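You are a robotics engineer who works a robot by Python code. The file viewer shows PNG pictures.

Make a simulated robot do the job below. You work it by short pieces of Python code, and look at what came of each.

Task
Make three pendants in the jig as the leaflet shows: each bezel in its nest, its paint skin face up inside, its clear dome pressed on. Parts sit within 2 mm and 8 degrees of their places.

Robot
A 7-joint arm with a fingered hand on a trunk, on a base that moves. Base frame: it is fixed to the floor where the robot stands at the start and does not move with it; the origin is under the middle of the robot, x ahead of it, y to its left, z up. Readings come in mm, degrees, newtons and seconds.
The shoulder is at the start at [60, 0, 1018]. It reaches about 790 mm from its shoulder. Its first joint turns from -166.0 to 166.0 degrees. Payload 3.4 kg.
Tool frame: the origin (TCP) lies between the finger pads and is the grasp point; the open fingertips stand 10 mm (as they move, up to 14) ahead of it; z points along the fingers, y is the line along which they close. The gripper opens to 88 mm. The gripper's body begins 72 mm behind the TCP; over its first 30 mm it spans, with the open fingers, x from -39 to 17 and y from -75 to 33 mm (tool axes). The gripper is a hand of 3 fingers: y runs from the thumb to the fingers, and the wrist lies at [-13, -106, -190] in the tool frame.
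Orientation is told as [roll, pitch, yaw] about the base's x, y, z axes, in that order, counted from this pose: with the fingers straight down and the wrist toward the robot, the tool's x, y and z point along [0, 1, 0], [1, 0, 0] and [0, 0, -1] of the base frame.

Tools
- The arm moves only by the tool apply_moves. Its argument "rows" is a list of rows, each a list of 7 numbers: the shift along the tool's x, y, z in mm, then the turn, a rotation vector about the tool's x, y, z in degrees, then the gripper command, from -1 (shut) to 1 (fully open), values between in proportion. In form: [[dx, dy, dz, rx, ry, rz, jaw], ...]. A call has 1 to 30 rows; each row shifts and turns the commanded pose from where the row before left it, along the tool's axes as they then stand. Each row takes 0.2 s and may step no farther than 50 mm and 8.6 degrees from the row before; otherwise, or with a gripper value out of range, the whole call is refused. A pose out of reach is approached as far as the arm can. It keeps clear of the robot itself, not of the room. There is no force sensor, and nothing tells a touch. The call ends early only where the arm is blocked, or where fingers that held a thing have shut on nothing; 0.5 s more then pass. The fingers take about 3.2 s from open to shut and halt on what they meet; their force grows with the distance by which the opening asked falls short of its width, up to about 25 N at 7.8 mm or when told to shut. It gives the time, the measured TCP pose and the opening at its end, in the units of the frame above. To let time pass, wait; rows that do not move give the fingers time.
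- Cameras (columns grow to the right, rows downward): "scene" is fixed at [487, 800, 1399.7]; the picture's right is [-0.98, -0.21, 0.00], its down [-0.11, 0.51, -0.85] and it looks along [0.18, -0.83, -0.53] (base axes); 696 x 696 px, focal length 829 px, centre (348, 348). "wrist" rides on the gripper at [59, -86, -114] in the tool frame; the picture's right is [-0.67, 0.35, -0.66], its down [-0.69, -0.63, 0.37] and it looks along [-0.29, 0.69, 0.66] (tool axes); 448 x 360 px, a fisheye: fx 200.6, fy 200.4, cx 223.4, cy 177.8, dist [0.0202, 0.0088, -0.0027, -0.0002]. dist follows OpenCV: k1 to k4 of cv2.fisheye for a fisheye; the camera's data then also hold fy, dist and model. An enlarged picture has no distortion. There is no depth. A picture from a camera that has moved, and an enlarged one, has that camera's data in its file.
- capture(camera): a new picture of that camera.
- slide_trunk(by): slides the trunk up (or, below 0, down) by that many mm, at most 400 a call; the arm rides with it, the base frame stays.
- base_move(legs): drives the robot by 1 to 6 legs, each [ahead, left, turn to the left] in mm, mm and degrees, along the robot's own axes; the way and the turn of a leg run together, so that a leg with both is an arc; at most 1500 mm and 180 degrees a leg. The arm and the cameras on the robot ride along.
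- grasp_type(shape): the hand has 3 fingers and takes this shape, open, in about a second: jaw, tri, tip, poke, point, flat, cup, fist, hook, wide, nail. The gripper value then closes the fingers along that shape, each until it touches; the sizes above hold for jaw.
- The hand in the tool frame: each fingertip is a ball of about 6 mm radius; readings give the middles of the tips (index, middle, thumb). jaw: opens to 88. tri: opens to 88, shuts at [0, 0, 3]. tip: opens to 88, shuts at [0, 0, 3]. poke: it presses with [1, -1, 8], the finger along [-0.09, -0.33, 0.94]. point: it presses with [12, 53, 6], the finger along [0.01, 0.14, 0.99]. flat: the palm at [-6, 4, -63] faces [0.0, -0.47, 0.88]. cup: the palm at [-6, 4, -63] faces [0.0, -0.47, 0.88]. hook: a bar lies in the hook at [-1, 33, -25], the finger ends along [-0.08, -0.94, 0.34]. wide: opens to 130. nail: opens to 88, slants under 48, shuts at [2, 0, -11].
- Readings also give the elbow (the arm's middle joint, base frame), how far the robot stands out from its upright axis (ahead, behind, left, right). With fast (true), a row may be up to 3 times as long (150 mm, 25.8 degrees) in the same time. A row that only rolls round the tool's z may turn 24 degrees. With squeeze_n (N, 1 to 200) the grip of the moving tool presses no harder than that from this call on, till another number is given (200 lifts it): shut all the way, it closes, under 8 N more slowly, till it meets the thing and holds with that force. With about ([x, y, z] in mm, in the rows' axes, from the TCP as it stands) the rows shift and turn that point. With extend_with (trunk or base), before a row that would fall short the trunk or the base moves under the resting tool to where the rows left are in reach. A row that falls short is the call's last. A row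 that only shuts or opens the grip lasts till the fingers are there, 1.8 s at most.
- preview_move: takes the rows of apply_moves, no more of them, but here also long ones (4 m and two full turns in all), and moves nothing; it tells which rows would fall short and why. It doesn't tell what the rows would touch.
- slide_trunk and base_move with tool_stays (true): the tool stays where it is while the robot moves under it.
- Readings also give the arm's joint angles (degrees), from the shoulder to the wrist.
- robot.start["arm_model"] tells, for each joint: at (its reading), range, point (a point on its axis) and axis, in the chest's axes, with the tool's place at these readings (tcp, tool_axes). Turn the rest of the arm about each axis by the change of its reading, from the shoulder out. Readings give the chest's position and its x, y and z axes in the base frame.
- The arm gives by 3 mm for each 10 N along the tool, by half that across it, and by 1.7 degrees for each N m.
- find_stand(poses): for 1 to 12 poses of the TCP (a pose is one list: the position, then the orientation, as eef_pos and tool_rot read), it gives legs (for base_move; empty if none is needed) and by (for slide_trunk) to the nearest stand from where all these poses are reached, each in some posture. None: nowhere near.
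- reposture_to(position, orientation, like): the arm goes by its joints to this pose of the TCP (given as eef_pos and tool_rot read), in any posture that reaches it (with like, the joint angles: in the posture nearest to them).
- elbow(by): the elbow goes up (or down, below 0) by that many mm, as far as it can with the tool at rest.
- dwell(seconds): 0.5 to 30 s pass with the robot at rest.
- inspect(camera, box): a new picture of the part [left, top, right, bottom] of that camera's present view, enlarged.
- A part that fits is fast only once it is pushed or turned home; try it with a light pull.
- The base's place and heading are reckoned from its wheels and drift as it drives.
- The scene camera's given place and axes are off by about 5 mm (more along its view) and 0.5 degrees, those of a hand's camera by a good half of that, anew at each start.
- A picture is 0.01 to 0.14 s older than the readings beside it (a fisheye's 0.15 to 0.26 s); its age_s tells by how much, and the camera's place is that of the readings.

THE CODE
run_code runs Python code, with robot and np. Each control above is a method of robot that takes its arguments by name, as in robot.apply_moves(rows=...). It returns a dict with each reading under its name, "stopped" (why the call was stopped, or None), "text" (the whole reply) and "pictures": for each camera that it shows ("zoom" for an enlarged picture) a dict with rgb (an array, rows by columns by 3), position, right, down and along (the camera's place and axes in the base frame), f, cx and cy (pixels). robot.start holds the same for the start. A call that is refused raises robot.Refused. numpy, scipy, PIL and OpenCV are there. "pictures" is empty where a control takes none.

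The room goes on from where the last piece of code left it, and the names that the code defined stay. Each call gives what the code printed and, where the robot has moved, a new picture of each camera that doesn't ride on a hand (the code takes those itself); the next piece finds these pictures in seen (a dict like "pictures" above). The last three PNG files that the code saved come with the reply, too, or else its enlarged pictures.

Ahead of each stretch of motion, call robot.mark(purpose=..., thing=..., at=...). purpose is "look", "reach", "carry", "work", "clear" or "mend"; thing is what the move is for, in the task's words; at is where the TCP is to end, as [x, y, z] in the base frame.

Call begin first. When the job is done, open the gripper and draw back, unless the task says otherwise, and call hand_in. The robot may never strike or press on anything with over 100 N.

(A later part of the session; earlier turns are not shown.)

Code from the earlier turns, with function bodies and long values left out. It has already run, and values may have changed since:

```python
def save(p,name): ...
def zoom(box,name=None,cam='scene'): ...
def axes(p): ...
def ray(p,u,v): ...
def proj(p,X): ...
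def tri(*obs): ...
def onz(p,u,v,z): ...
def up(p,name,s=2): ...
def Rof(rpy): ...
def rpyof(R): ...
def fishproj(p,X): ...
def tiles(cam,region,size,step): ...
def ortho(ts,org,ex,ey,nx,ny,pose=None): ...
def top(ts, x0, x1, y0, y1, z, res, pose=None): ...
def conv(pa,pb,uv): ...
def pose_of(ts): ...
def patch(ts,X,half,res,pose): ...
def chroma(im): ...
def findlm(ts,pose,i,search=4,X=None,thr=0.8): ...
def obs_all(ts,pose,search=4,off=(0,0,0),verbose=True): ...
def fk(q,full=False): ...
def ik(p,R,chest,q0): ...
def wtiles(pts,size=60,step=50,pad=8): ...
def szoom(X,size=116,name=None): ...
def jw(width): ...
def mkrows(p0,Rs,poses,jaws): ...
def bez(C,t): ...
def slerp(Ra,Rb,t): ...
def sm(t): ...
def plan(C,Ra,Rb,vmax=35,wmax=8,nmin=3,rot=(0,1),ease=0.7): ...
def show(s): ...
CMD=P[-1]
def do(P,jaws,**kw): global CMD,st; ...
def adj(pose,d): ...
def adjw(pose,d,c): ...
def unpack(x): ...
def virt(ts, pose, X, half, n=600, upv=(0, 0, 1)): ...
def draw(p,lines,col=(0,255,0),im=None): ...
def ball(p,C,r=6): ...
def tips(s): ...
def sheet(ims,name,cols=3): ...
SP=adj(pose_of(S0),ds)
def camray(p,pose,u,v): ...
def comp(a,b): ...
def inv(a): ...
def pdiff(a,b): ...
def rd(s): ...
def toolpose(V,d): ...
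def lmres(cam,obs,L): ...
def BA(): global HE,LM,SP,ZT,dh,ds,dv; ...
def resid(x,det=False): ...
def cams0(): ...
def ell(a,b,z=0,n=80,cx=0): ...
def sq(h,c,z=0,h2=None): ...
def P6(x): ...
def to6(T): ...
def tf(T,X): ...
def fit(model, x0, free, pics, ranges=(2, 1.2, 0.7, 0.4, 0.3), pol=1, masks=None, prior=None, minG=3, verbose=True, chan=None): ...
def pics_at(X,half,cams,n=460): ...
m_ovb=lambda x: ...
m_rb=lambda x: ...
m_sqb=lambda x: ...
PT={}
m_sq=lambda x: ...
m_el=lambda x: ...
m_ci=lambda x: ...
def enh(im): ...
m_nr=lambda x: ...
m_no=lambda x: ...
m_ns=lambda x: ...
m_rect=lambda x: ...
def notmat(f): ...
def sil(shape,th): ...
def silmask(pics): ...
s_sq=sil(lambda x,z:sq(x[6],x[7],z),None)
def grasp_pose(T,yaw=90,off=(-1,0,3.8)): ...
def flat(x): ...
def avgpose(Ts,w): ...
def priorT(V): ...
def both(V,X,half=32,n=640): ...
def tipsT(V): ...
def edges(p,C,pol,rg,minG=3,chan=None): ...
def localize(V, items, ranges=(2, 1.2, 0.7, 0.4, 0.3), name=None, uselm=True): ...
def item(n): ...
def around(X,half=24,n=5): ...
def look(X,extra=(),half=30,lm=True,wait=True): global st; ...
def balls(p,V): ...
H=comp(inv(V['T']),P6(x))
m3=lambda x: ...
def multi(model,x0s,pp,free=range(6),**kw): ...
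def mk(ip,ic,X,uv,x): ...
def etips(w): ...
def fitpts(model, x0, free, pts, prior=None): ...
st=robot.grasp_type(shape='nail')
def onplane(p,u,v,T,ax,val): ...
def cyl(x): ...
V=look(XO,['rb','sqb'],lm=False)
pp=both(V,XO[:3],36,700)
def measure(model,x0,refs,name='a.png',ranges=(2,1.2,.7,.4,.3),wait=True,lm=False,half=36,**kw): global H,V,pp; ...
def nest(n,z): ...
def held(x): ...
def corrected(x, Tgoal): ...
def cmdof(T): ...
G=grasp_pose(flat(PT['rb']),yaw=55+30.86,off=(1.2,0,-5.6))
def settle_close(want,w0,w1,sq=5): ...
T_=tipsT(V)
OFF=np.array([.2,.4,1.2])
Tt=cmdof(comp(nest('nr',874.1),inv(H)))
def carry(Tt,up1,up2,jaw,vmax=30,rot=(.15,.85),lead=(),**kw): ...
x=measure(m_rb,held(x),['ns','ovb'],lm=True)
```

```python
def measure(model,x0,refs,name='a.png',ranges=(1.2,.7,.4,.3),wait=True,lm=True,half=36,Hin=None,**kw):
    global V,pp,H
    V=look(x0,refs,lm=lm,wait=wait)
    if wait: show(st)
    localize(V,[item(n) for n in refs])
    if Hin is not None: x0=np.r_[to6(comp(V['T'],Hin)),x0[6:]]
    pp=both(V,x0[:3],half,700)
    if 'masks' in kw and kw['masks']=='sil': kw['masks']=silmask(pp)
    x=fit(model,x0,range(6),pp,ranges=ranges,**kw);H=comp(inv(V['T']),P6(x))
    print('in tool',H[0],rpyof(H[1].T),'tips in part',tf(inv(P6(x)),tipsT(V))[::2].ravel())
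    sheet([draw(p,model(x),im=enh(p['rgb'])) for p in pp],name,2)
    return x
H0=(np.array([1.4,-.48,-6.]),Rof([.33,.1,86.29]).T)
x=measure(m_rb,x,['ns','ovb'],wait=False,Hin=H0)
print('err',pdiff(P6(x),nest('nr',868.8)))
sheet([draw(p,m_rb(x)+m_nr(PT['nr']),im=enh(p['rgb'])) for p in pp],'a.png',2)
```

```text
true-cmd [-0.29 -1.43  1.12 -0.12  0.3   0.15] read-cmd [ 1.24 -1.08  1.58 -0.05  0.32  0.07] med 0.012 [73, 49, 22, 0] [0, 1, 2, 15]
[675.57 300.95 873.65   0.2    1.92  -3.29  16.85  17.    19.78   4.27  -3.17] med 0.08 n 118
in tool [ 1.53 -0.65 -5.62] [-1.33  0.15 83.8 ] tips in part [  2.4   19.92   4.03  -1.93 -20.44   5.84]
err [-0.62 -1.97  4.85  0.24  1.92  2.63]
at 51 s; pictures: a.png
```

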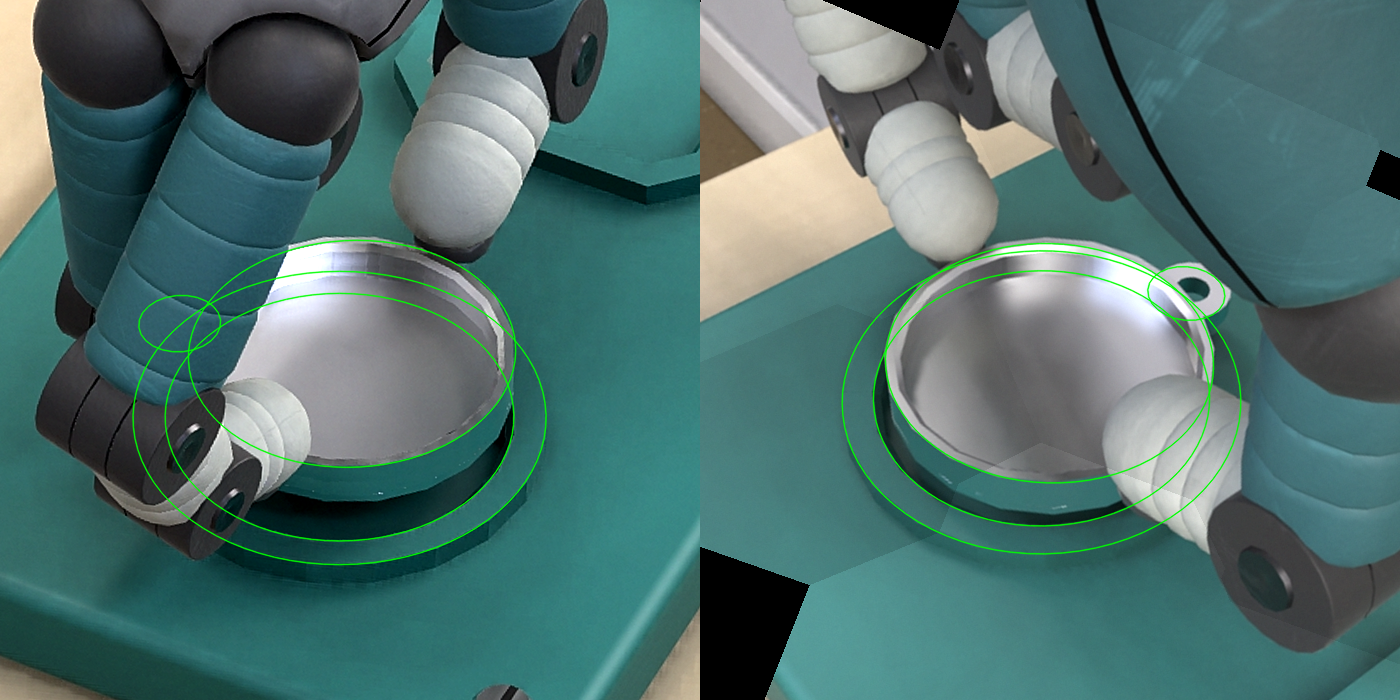

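```python
def notgreen(f): return 20+np.clip((f[...,0]+3)/(f[...,1]+3),.4,1)*200
x=measure(m_rb,x,['ns','nr'],wait=False,Hin=H0,chan=notgreen,ranges=(2,1.2,.7,.4,.3))
print('err',pdiff(P6(x),nest('nr',868.8)))
x2=fit(m_rb,x,range(6),pp,ranges=(.4,.3))
sheet([draw(p,m_rb(x),im=enh(p['rgb'])) for p in pp],'a.png',2)
```

```text
true-cmd [-0.28 -1.42  1.1  -0.12  0.29  0.14] read-cmd [ 1.24 -1.08  1.58 -0.05  0.32  0.07] med 0.025 [73, 47, 22, 40] [0, 1, 2, 15]
[675.63 301.07 874.06   0.11  -0.06  -5.77  16.85  17.    19.78   4.27  -3.17] med 0.034 n 124
in tool [ 1.5  -0.54 -6.06] [ 0.63  0.39 86.28] tips in part [  1.63  19.9    3.5   -0.88 -20.61   5.48]
err [-0.56 -1.85  5.26  0.11 -0.06  0.15]
[675.64 301.05 873.99   0.22   0.18  -5.43  16.85  17.    19.78   4.27  -3.17] med 0.035 n 118
at 51 s; pictures: a.png
```

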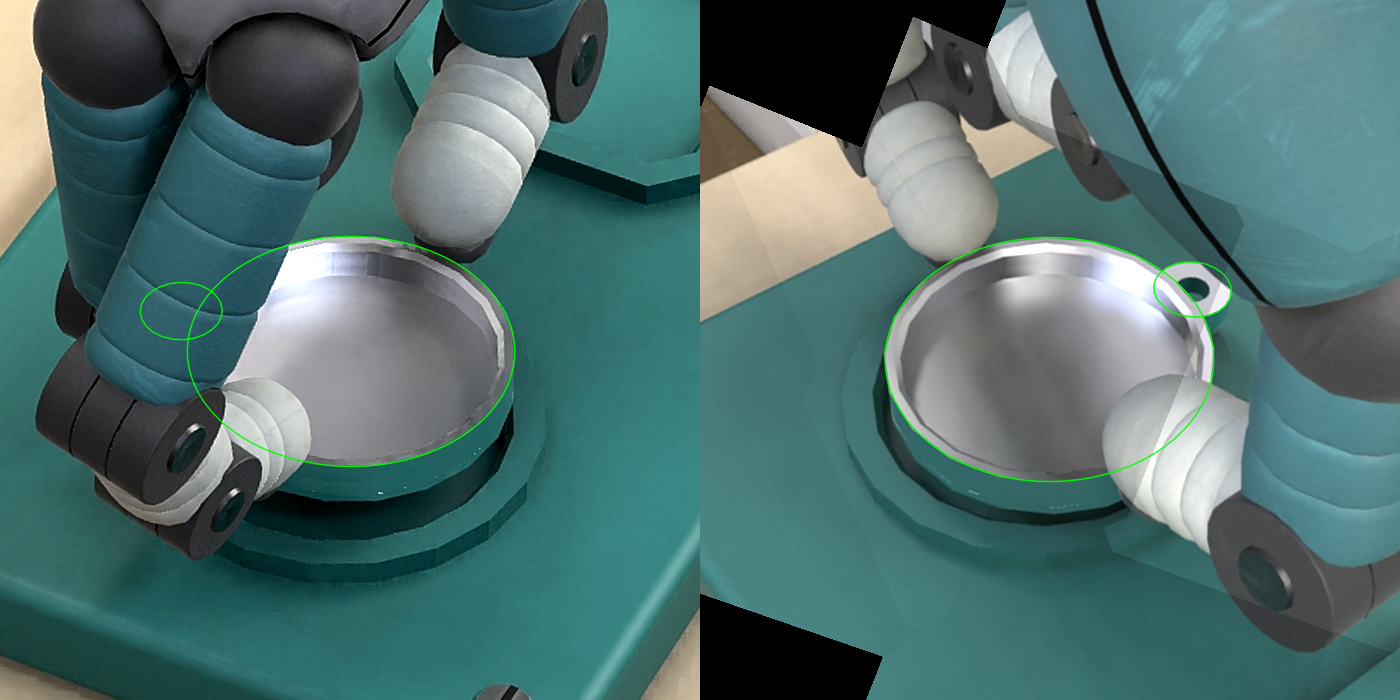

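```python
H0=H
def lower(x,goal,w,vmax=2.5):
    Tt=corrected(x,goal);m=np.r_[Tt[0][:2],CMD[0][2]-min(1.2,.3*(CMD[0][2]-Tt[0][2]))]
    return do(plan([CMD[0],m,m,Tt[0]],CMD[1],Tt[1],vmax=vmax,rot=(0,.5)),jw(w))
lower(x,nest('nr',869.1),19)
x=measure(m_rb,x,['ns','nr'],Hin=H0,chan=notgreen,ranges=(2,1.2,.7,.4,.3))
print('err',pdiff(P6(x),nest('nr',868.8)))
```

```text
{'stopped': None, 'time': 51.7, 'eef_pos': [678.4, 304.5, 863.0], 'tool_rot': [0.7, 0.3, 80.5], 'width': 27.5, 'fingertips': [[1.2, 19.4, -9.7], [-7.0, -2.7, -46.2], [1.1, -21.2, -11.4]], 'joint angles': [-22.2, 28.9, -5.4, 102.0, 54.1, 45.0, -100.6]}
cmd [677.97 304.59 861.92] [ 0.37  0.22 80.22]
{'stopped': None, 'time': 52.2, 'eef_pos': [678.3, 304.5, 862.9], 'tool_rot': [0.7, 0.2, 80.5], 'width': 27.5, 'fingertips': [[1.2, 19.4, -9.7], [-7.0, -2.7, -46.2], [1.1, -21.2, -11.4]], 'joint angles': [-22.2, 28.9, -5.4, 102.0, 54.1, 45.0, -100.6]}
true-cmd [-0.23 -0.94  1.35 -0.06  0.21  0.29] read-cmd [ 0.74 -0.26  0.7   0.08  0.26  0.24] med 0.029 [71, 53, 30, 50] [0, 1, 2, 15]
[676.21 303.36 869.31   0.22  -0.39  -5.95  16.85  17.    19.78   4.27  -3.17] med 0.035 n 125
in tool [ 1.53 -0.58 -6.01] [ 0.9   0.59 86.47] tips in part [  1.62  19.95   3.47  -0.76 -20.56   5.59]
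err [ 0.01  0.44  0.51  0.22 -0.39 -0.03]
at 52 s; pictures: scene, a.png
```

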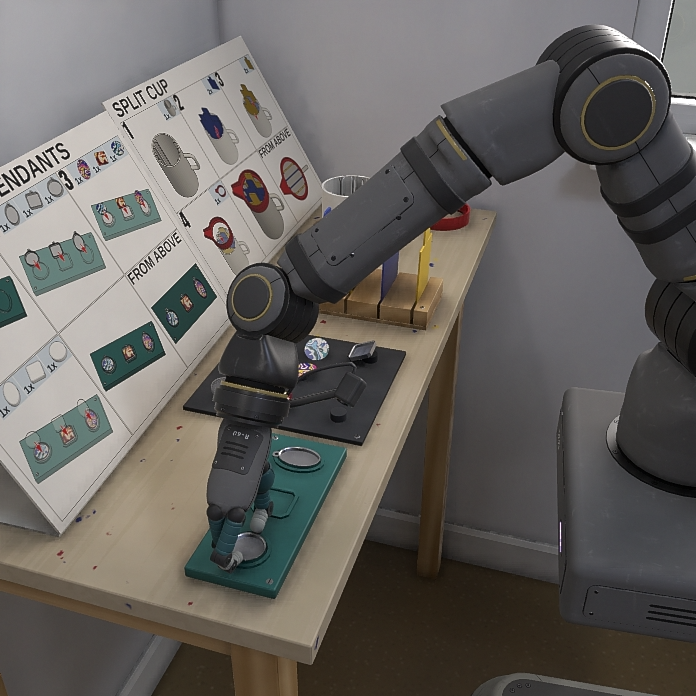

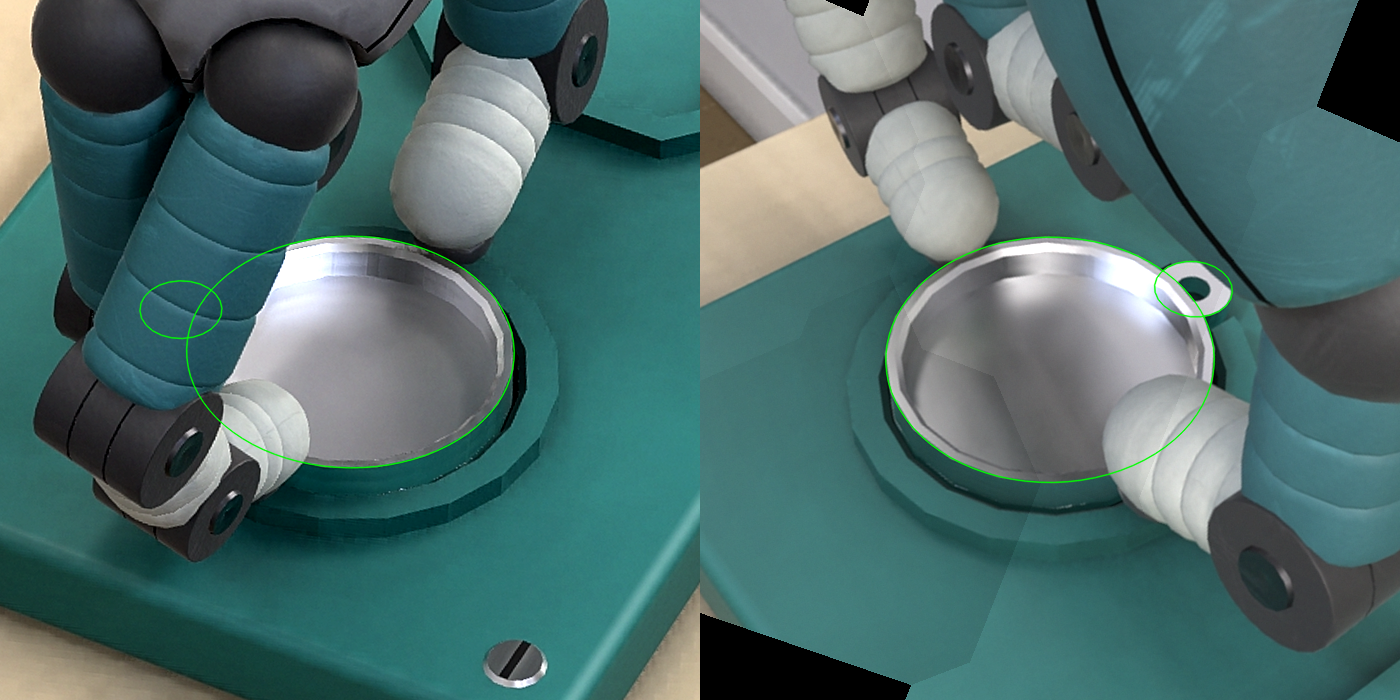

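```python
robot.mark(purpose='clear',thing='round bezel',at=CMD[0].tolist())
do([CMD],jw(35))
x=measure(m_rb,np.r_[x[:2],868.85,0,0,x[5:]],['ns','nr'],name='b.png',chan=notgreen,wait=False);PT['rb']=x.copy()
print('err',pdiff(P6(x),nest('nr',868.8)))
assert abs(x[2]-868.85)<.3
OFF=np.array([.4,.2,1.0])
G=grasp_pose(P6(PT['sqb']),yaw=90,off=(1.6,-.2,-6.1));print(G[0],rpyof(G[1]),tf(G,[[-13,-106,-190],[69,-110,-137]]))
robot.mark(purpose='reach',thing='square bezel',at=G[0].tolist())
carry(cmdof(G),30,34,jw(34),vmax=46,rot=(.1,.8))
x=measure(m_sqb,PT['sqb'],['sqb'])
```

```text
{'stopped': None, 'time': 53.3, 'eef_pos': [678.3, 304.5, 862.5], 'tool_rot': [0.7, 0.2, 80.5], 'width': 34.5, 'fingertips': [[1.9, 24.1, -10.9], [-7.5, -2.6, -41.8], [1.1, -23.8, -11.0]], 'joint angles': [-22.1, 28.9, -5.4, 102.0, 54.2, 44.9, -100.7]}
cmd [677.97 304.59 861.92] [ 0.37  0.22 80.22]
true-cmd [-0.25 -0.81  1.13 -0.02  0.24  0.31] read-cmd [ 0.73 -0.21  0.25  0.08  0.27  0.25] med 0.028 [72, 53, 39, 48] [0, 1, 2, 8, 15]
[676.15 303.43 868.93  -0.01  -0.22  -5.96  16.85  17.    19.78   4.27  -3.17] med 0.038 n 136
in tool [ 1.56 -0.64 -5.86] [ 0.82  0.31 86.49] tips in part [  1.24  24.73   4.91  -0.89 -23.13   5.26]
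err [-0.05  0.51  0.13 -0.01 -0.22 -0.04]
[638.17 -35.32 864.93] [24.3   3.44 84.66] [[ 718.91 -139.04 1038.79]
 [ 622.33 -134.89 1024.51]]
{'stopped': None, 'time': 57.1, 'eef_pos': [638.2, -35.8, 864.2], 'tool_rot': [24.3, 3.4, 84.4], 'width': 33.3, 'fingertips': [[0.7, 22.5, -9.3], [-7.3, -3.4, -40.5], [1.8, -23.6, -10.1]], 'joint angles': [11.2, 46.3, -21.7, 79.1, 36.5, 94.5, -116.6]}
cmd [637.77 -35.52 863.93] [24.3   3.44 84.66]
{'stopped': None, 'time': 57.6, 'eef_pos': [638.3, -35.7, 864.4], 'tool_rot': [24.2, 3.4, 84.5], 'width': 33.3, 'fingertips': [[0.7, 22.5, -9.3], [-7.3, -3.4, -40.5], [1.8, -23.6, -10.1]], 'joint angles': [11.2, 46.3, -21.7, 79.1, 36.5, 94.5, -116.6]}
true-cmd [ 0.68 -0.01  0.58 -0.07 -0.02  0.03] read-cmd [ 0.72 -0.67  0.21  0.05 -0.09 -0.13] med 0.018 [66, 15] [0, 1, 2, 3, 4, 5, 8, 13, 15, 16, 19, 20, 21]
[639.22 -35.28 871.28  -1.57  24.68  -5.52  14.99   3.16  17.87   4.26  -3.17] med 0.03 n 124
in tool [ 2.11 -0.1  -6.47] [-0.15 -0.45 89.89] tips in part [  1.45  22.57   3.01   0.26 -23.53   3.44]
at 58 s; pictures: scene, b.png, a.png
```

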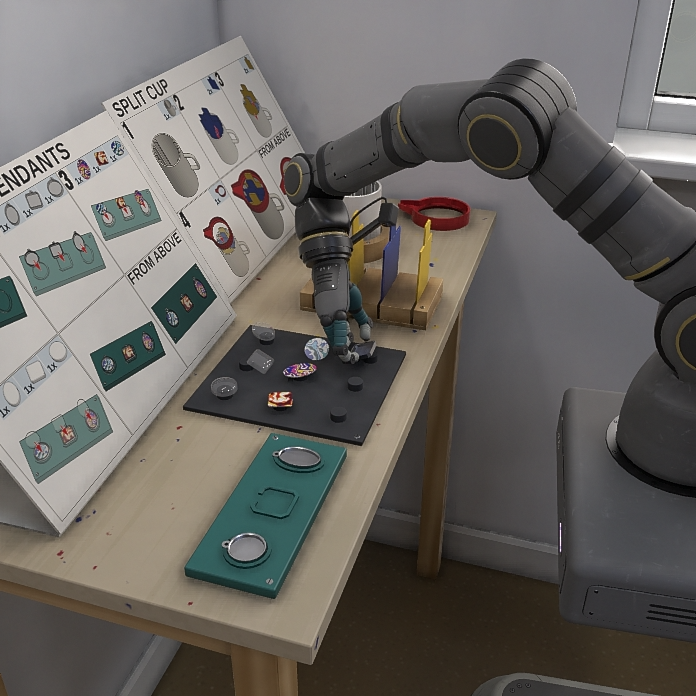

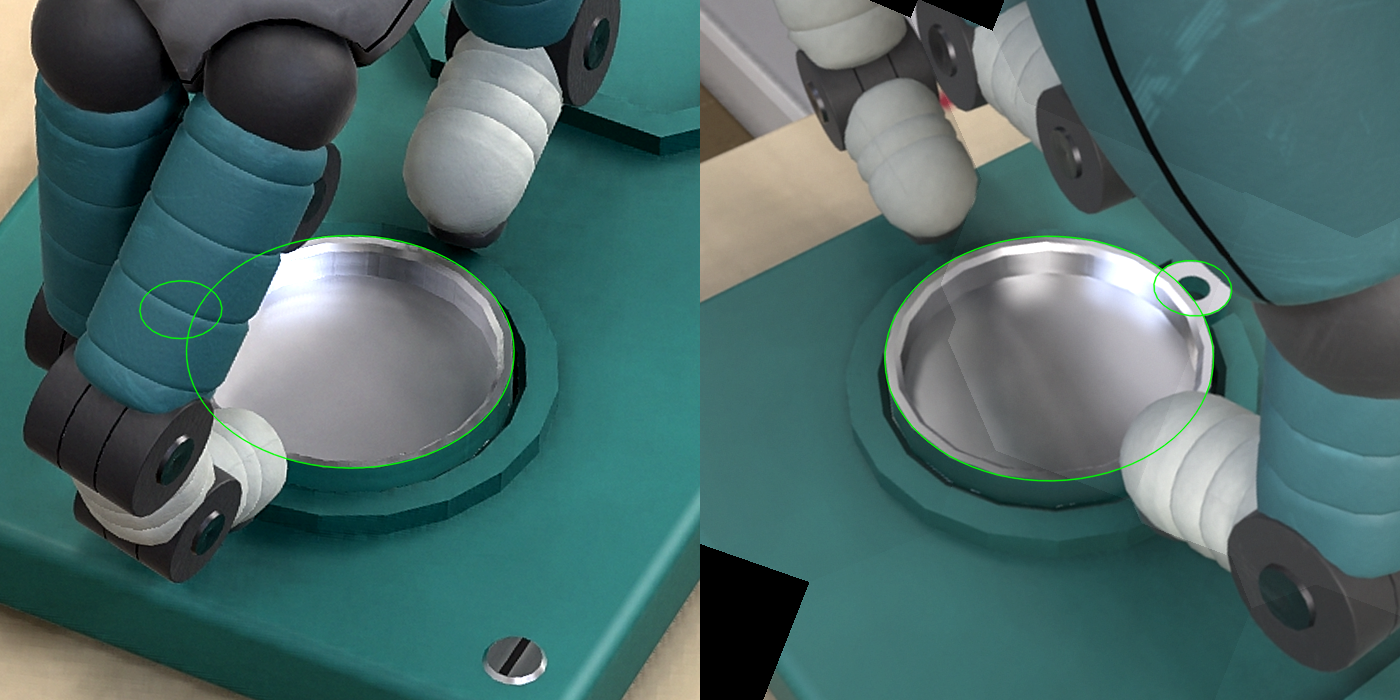

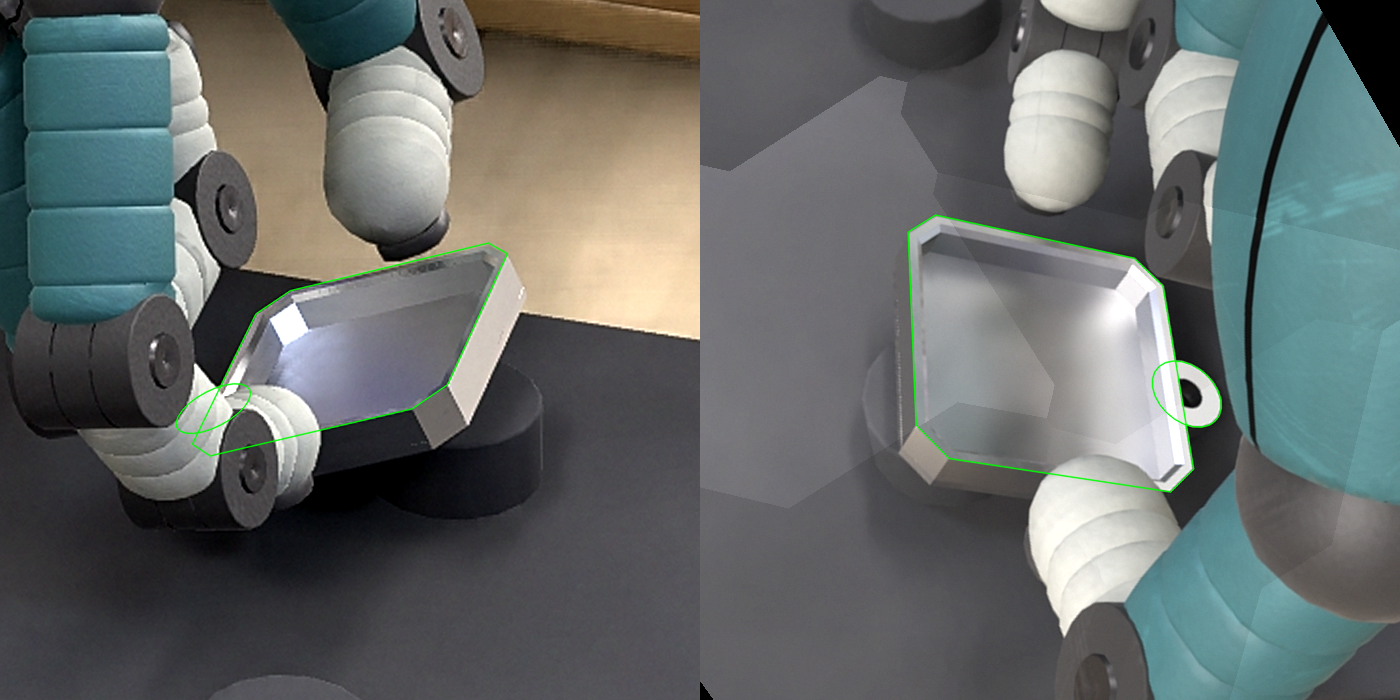

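```python
do([CMD],jw(16),squeeze_n=5)
xs=PT['sqb'].copy()
x=measure(m_sqb,xs,[])
```

```text
{'stopped': None, 'time': 59.3, 'eef_pos': [638.6, -35.8, 864.6], 'tool_rot': [24.2, 3.4, 84.5], 'width': 23.7, 'fingertips': [[1.8, 16.5, -9.7], [-7.1, -3.3, -47.1], [0.9, -19.9, -11.2]], 'joint angles': [11.2, 46.3, -21.7, 79.0, 36.5, 94.5, -116.5]}
cmd [637.77 -35.52 863.93] [24.3   3.44 84.66]
{'stopped': None, 'time': 59.8, 'eef_pos': [638.6, -35.8, 864.6], 'tool_rot': [24.4, 3.5, 84.5], 'width': 23.7, 'fingertips': [[1.8, 16.5, -9.7], [-7.1, -3.3, -47.1], [0.9, -19.9, -11.2]], 'joint angles': [11.2, 46.3, -21.7, 79.0, 36.5, 94.5, -116.5]}
true-cmd [ 0.93 -0.01  0.85 -0.07 -0.04  0.02] read-cmd [ 1.01 -0.76  0.46  0.01  0.01 -0.14] med 0.023 [] [0, 1, 2, 3, 4, 5, 8, 13, 14, 15, 16, 18, 19, 20, 21]
[639.3  -36.19 871.19  -1.88  21.79  -4.8   14.99   3.16  17.87   4.26  -3.17] med 0.036 n 116
in tool [ 2.01 -0.98 -6.07] [ 2.74 -0.46 89.26] tips in part [  0.61  17.45   3.76   1.11 -18.97   4.92]
at 60 s; pictures: scene, a.png
```

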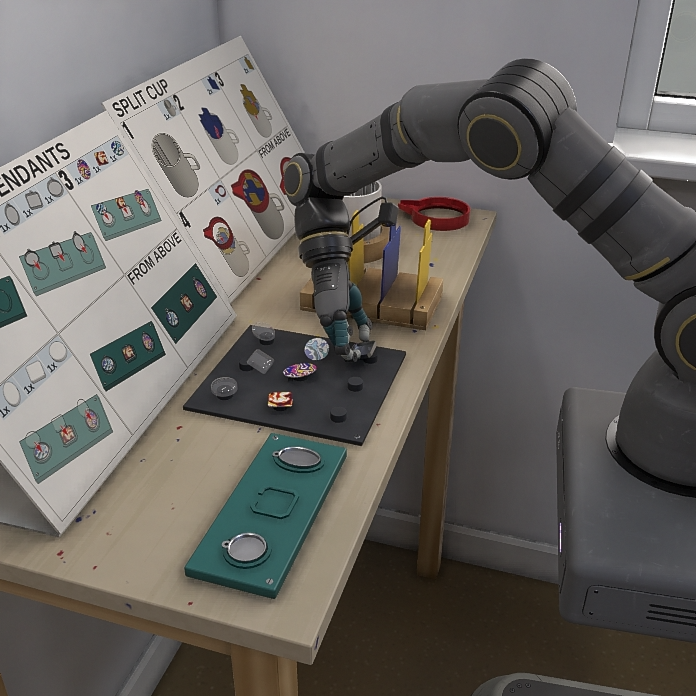

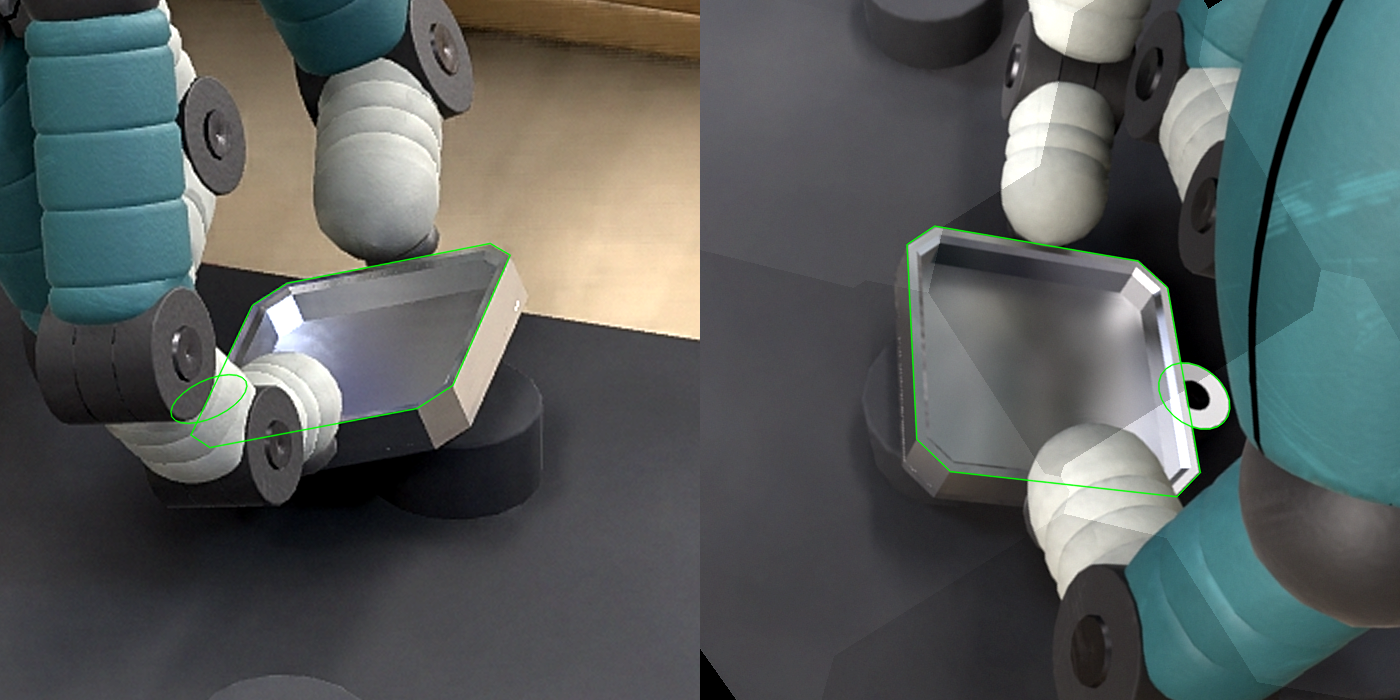

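```python
H0=H;OFF=np.array([0,-.6,1.2])
Tt=cmdof(comp(nest('ns',875),inv(H)))
robot.mark(purpose='carry',thing='square bezel',at=(Tt[0]-[0,0,5]).tolist())
carry(Tt,24,20,jw(16),vmax=42,lead=[(1,0,3)],rot=(.1,.8))
x=measure(m_sqb,held(x),['ns','nr','no'],Hin=H0,chan=notgreen,ranges=(2,1.2,.7,.4,.3))
print('err',pdiff(P6(x),nest('ns',868.8)))
```

```text
{'stopped': None, 'time': 63.9, 'eef_pos': [672.5, 239.6, 868.2], 'tool_rot': [2.9, -0.6, 83.5], 'width': 23.3, 'fingertips': [[1.8, 16.5, -9.7], [-7.1, -3.3, -47.1], [0.9, -19.9, -11.2]], 'joint angles': [-14.7, 26.8, -7.8, 104.5, 52.8, 54.5, -108.7]}
cmd [671.36 239.76 867.65] [ 2.74 -0.46 83.34]
{'stopped': None, 'time': 64.4, 'eef_pos': [672.6, 239.3, 868.7], 'tool_rot': [2.9, -0.6, 83.5], 'width': 23.3, 'fingertips': [[1.8, 16.5, -9.7], [-7.1, -3.3, -47.1], [0.9, -19.9, -11.2]], 'joint angles': [-14.7, 26.8, -7.8, 104.5, 52.7, 54.5, -108.7]}
true-cmd [ 0.08 -0.98  2.11  0.08  0.01  0.31] read-cmd [ 1.13 -0.2   1.22  0.16  0.11  0.19] med 0.032 [30, 33, 38, 40, 73, 64] [1, 2, 4, 5, 17]
[669.52 237.98 875.67  -0.24  -3.04  -5.65  14.99   3.16  17.87   4.26  -3.17] med 0.018 n 126
in tool [ 2.11 -0.95 -5.83] [ 5.8  -0.44 89.27] tips in part [  0.92  17.41   3.96   1.5  -19.01   5.08]
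err [-0.02 -0.35  6.87 -0.25 -3.04  0.28]
at 64 s; pictures: scene, a.png
```

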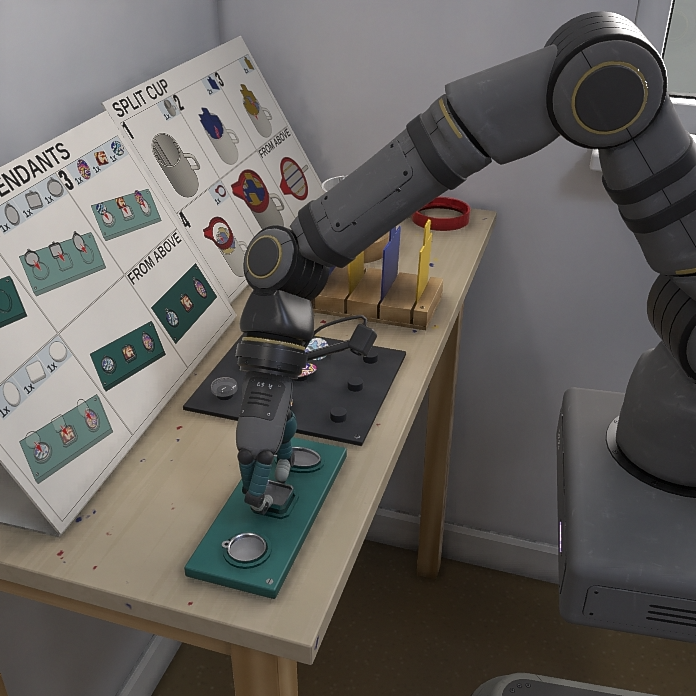

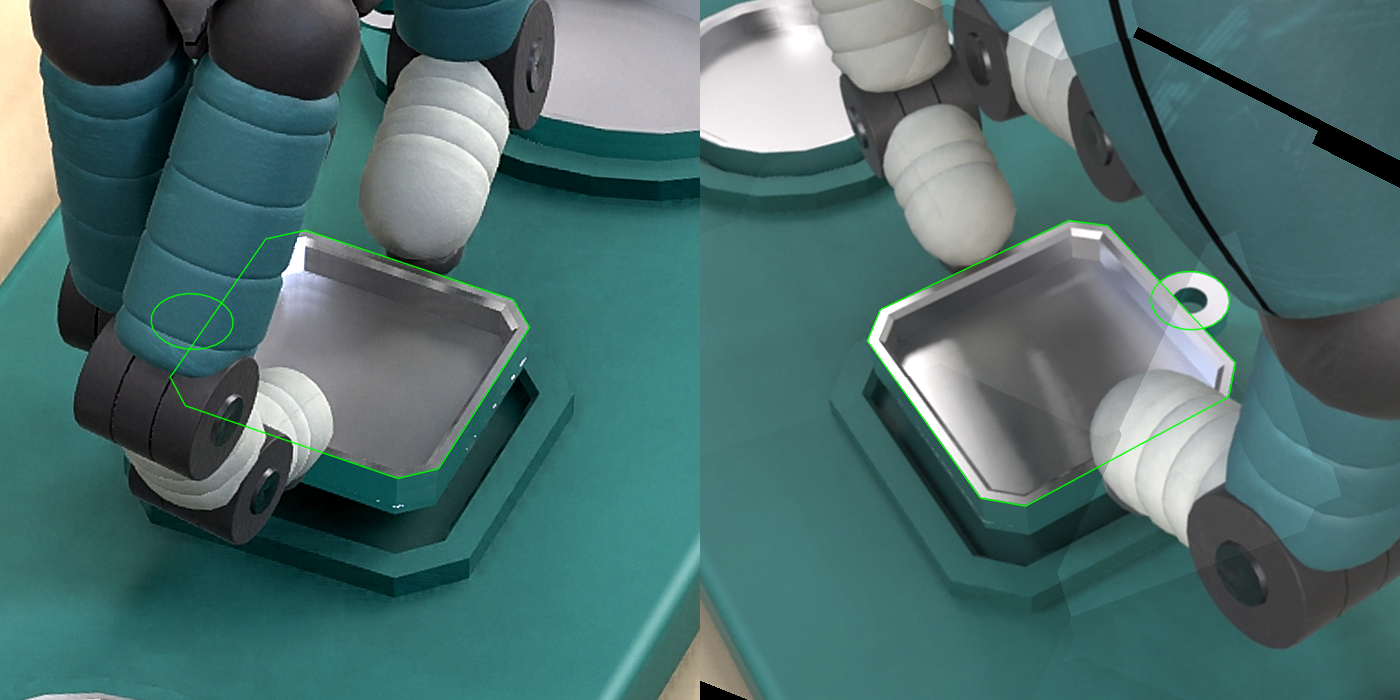

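```python
H0=H
lower(x,nest('ns',869.2),16,vmax=3)
x=measure(m_sqb,x,['ns','nr','no'],Hin=H0,chan=notgreen,ranges=(2,1.2,.7,.4,.3),name='b.png')
e=pdiff(P6(x),nest('ns',868.8));print('err',e)
if e[2]<1.3 and np.abs(e[3:5]).max()<2.5:
    robot.mark(purpose='clear',thing='square bezel',at=CMD[0].tolist())
    do([CMD],jw(31))
    x=measure(m_sqb,np.r_[x[:2],868.85,0,0,x[5:]],['ns','nr','no'],chan=notgreen,wait=False);PT['sqb']=x.copy()
    print('err',pdiff(P6(x),nest('ns',868.8)))
```

```text
{'stopped': None, 'time': 65.6, 'eef_pos': [672.3, 240.5, 862.2], 'tool_rot': [5.9, -0.3, 83.0], 'width': 23.3, 'fingertips': [[1.8, 16.5, -9.7], [-7.1, -3.3, -47.1], [0.9, -19.9, -11.2]], 'joint angles': [-14.5, 29.5, -7.8, 102.0, 52.1, 56.7, -106.2]}
cmd [671.07 240.13 861.09] [ 5.78 -0.35 83.04]
{'stopped': None, 'time': 66.1, 'eef_pos': [672.3, 240.6, 862.2], 'tool_rot': [5.9, -0.3, 83.0], 'width': 23.3, 'fingertips': [[1.8, 16.5, -9.7], [-7.1, -3.3, -47.1], [0.9, -19.9, -11.2]], 'joint angles': [-14.5, 29.5, -7.8, 102.0, 52.1, 56.7, -106.2]}
true-cmd [ 0.23 -0.56  1.56 -0.05  0.17  0.16] read-cmd [ 1.34  0.55  1.47  0.08  0.16 -0.02] med 0.036 [32, 37, 43, 37, 72, 70] [4, 5, 17]
[669.53 238.79 868.89   0.02   0.03  -6.08  14.99   3.16  17.87   4.26  -3.17] med 0.022 n 128
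in tool [ 2.3  -0.96 -6.04] [ 5.91 -0.26 89.28] tips in part [  1.1   17.43   3.67   1.69 -18.99   4.91]
err [-0.01  0.45  0.09  0.02  0.03 -0.16]
{'stopped': None, 'time': 67.4, 'eef_pos': [672.3, 240.6, 861.9], 'tool_rot': [5.9, -0.3, 83.0], 'width': 31.0, 'fingertips': [[0.5, 21.3, -11.4], [-7.0, -3.0, -39.9], [0.3, -23.0, -10.7]], 'joint angles': [-14.5, 29.5, -7.8, 102.0, 52.1, 56.7, -106.2]}
cmd [671.07 240.13 861.09] [ 5.78 -0.35 83.04]
true-cmd [ 0.23 -0.51  1.28 -0.03  0.18  0.16] read-cmd [ 1.35  0.56  1.19  0.08  0.15 -0.03] med 0.037 [38, 40, 34, 39, 73, 67] [4, 5, 17]
[669.6  238.76 868.9    0.02  -0.08  -6.17  14.99   3.16  17.87   4.26  -3.17] med 0.03 n 143
in tool [ 2.26 -1.02 -6.33] [ 6.03 -0.27 89.37] tips in part [  2.52  22.27   4.96   2.16 -22.02   4.04]
err [ 0.06  0.43  0.1   0.02 -0.08 -0.25]
at 67 s; pictures: scene, b.png, a.png
```

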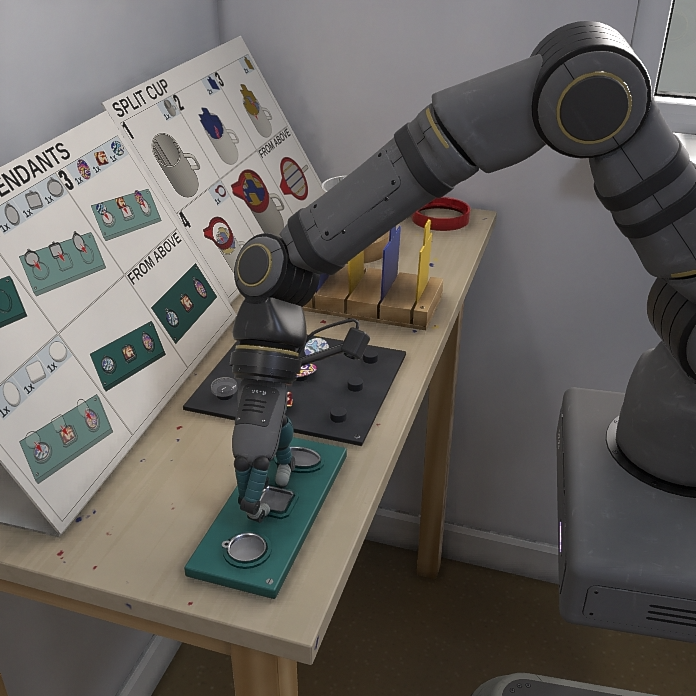

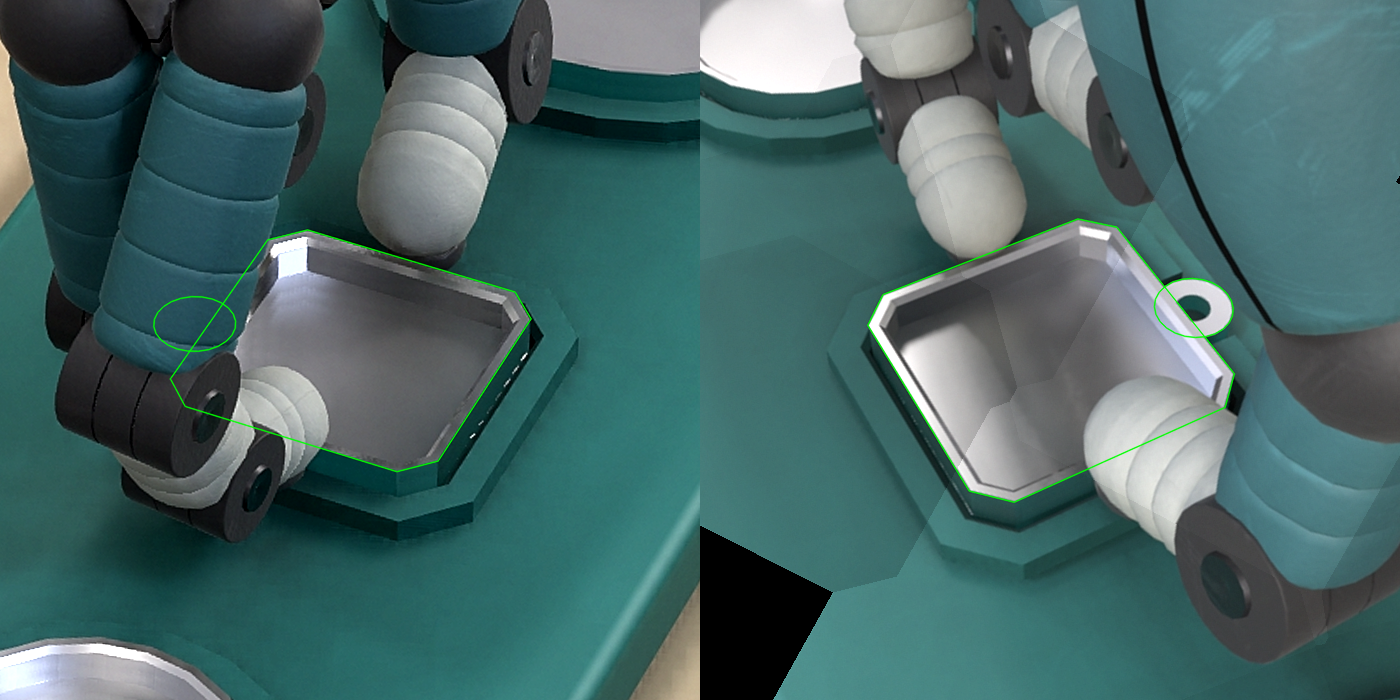

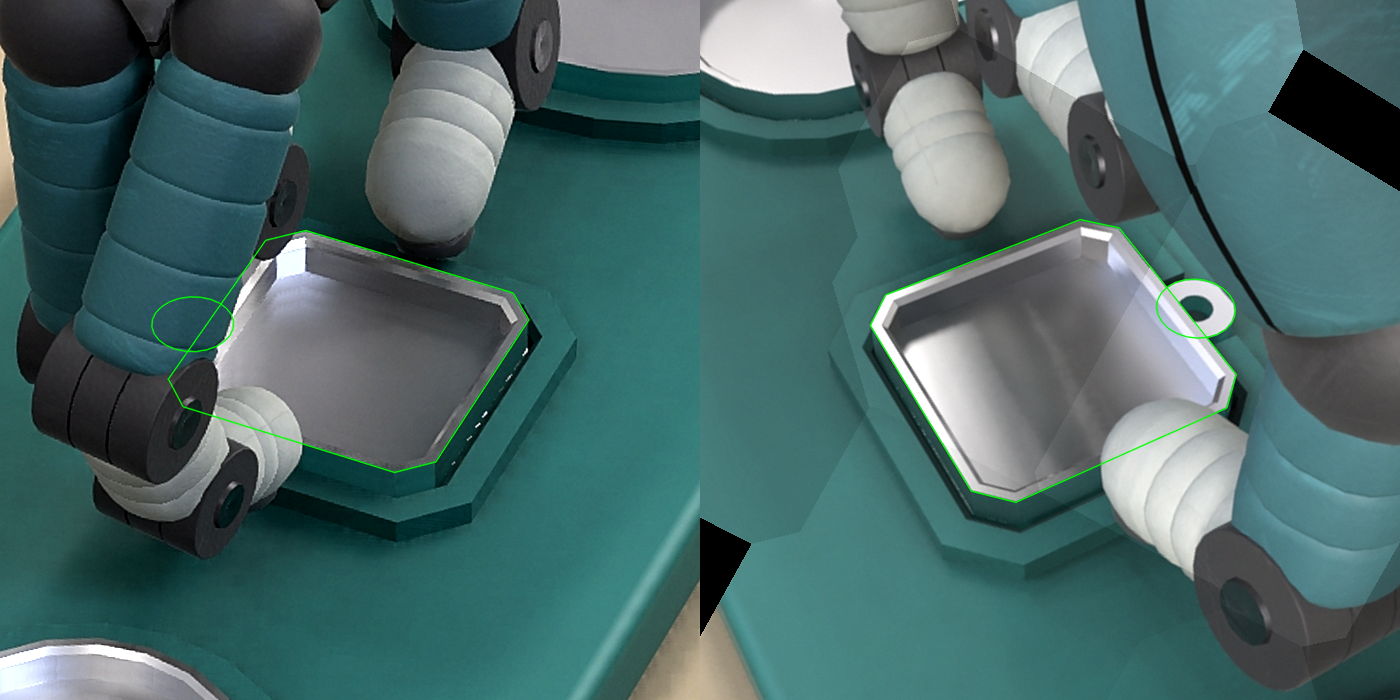

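```python
OFF=np.array([.3,0,1.2])
for n in ('sqs','ovs'): PT[n][2:5]=[867.56,0,0];PT[n][8]=1.2
PT['rs'][8]=1.2
G=grasp_pose(flat(PT['sqs']),yaw=0,off=(1.6,-.6,-6.3));print(G[0],rpyof(G[1]))
robot.mark(purpose='reach',thing='square paint skin',at=G[0].tolist())
carry(cmdof(G),26,26,jw(27),vmax=36,rot=(.08,.92))
x=measure(s_sq,PT['sqs'],['no'],masks='sil',chan=notmat)
T_=tipsT(V);sheet([enh(virt(V['s'],SP,T_[i]-[0,0,4],14,700)['rgb']) for i in (0,2)],'b.png',2)
```

```text
[709.52  79.3  861.26] [ 0.    0.   14.04]
{'stopped': None, 'time': 70.3, 'eef_pos': [709.3, 77.9, 860.1], 'tool_rot': [0.3, 0.1, 14.0], 'width': 26.1, 'fingertips': [[1.6, 19.3, -9.5], [-7.4, -3.5, -38.5], [1.3, -19.7, -10.0]], 'joint angles': [-12.9, 15.5, -19.8, 124.0, 71.9, 17.1, -84.2]}
cmd [709.22  79.3  860.06] [-0.    0.   14.04]
{'stopped': None, 'time': 70.8, 'eef_pos': [709.3, 78.0, 860.2], 'tool_rot': [0.2, 0.1, 14.1], 'width': 26.1, 'fingertips': [[1.6, 19.3, -9.5], [-7.4, -3.5, -38.5], [1.3, -19.7, -10.0]], 'joint angles': [-12.9, 15.5, -19.8, 124.0, 71.8, 17.1, -84.2]}
true-cmd [-0.38 -1.65  1.2   0.09  0.21  0.12] read-cmd [ 0.41 -1.66  0.08  0.17  0.17  0.03] med 0.029 [52, 50] [0, 1, 2, 3, 4, 5, 6, 8, 10, 13, 14, 15, 16]
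[708.57  80.53 867.43   0.32   0.09  14.04  13.22   2.14   1.2 ] med 0.065 n 150
in tool [ 2.88  0.43 -6.17] [-0.19  0.17  0.12] tips in part [ 18.88  -1.23   3.28 -20.11  -1.61   3.9 ]
at 71 s; pictures: scene, a.png, b.png
```

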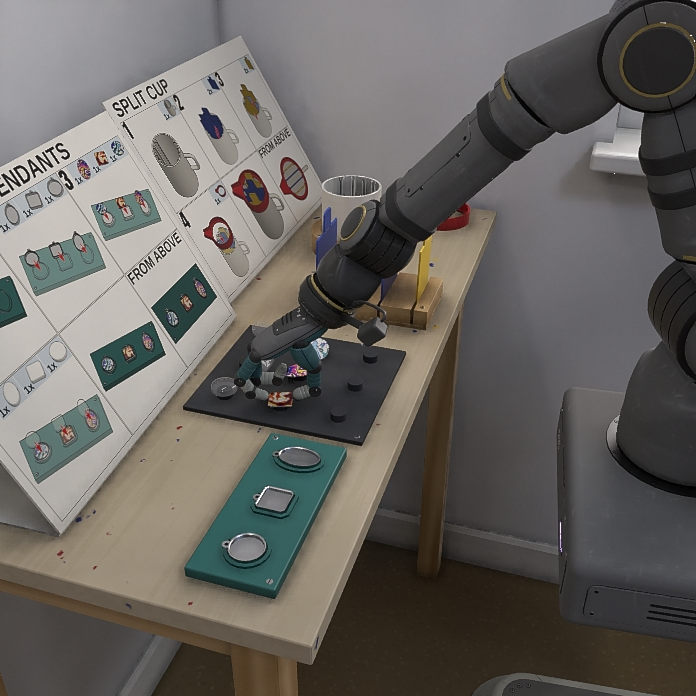

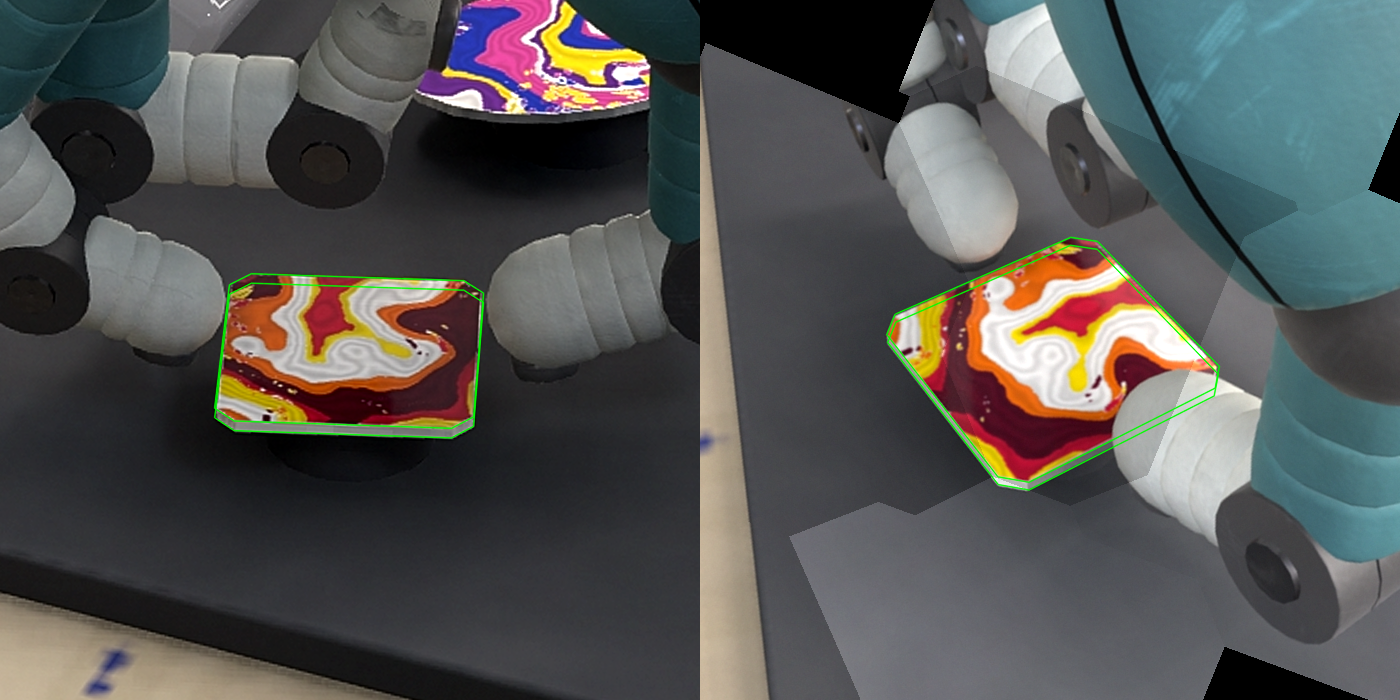

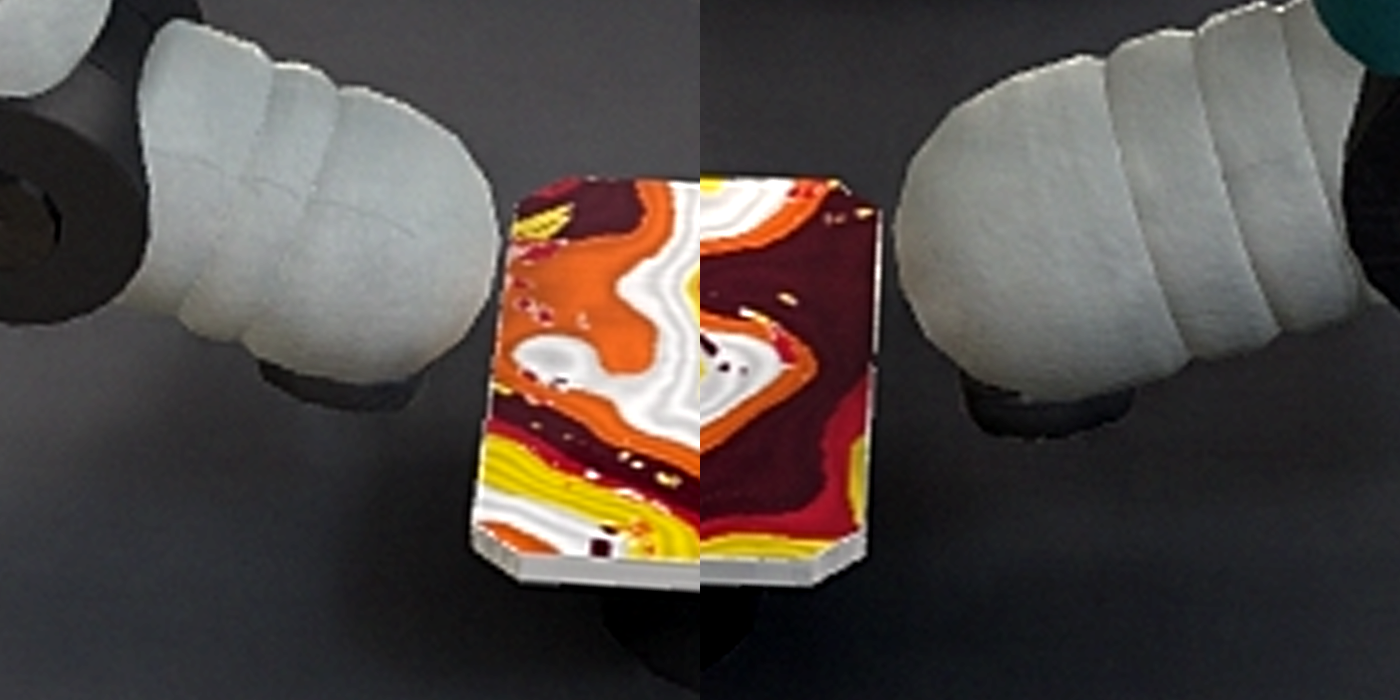

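```python
SPt=comp(inv(V['T']),SP)
def gam(im,g=.55): return np.clip(255*(im/255.)**g,0,255).astype('uint8')
a=virt(V['s'],SPt,[1.5,18.5,-6],9,700,(0,0,-1));b=virt(V['s'],SPt,[1.5,-19,-6],9,700,(0,0,-1));c=virt(V['ts'],HE,[1.5,18.5,-6],9,700,(0,0,-1));d=virt(V['ts'],HE,[1.5,-19,-8],9,700,(0,0,-1))
sheet([enh(gam(k['rgb'])) for k in (a,b,c,d)],'a.png',2)
```

```text
at 71 s; pictures: a.png
```

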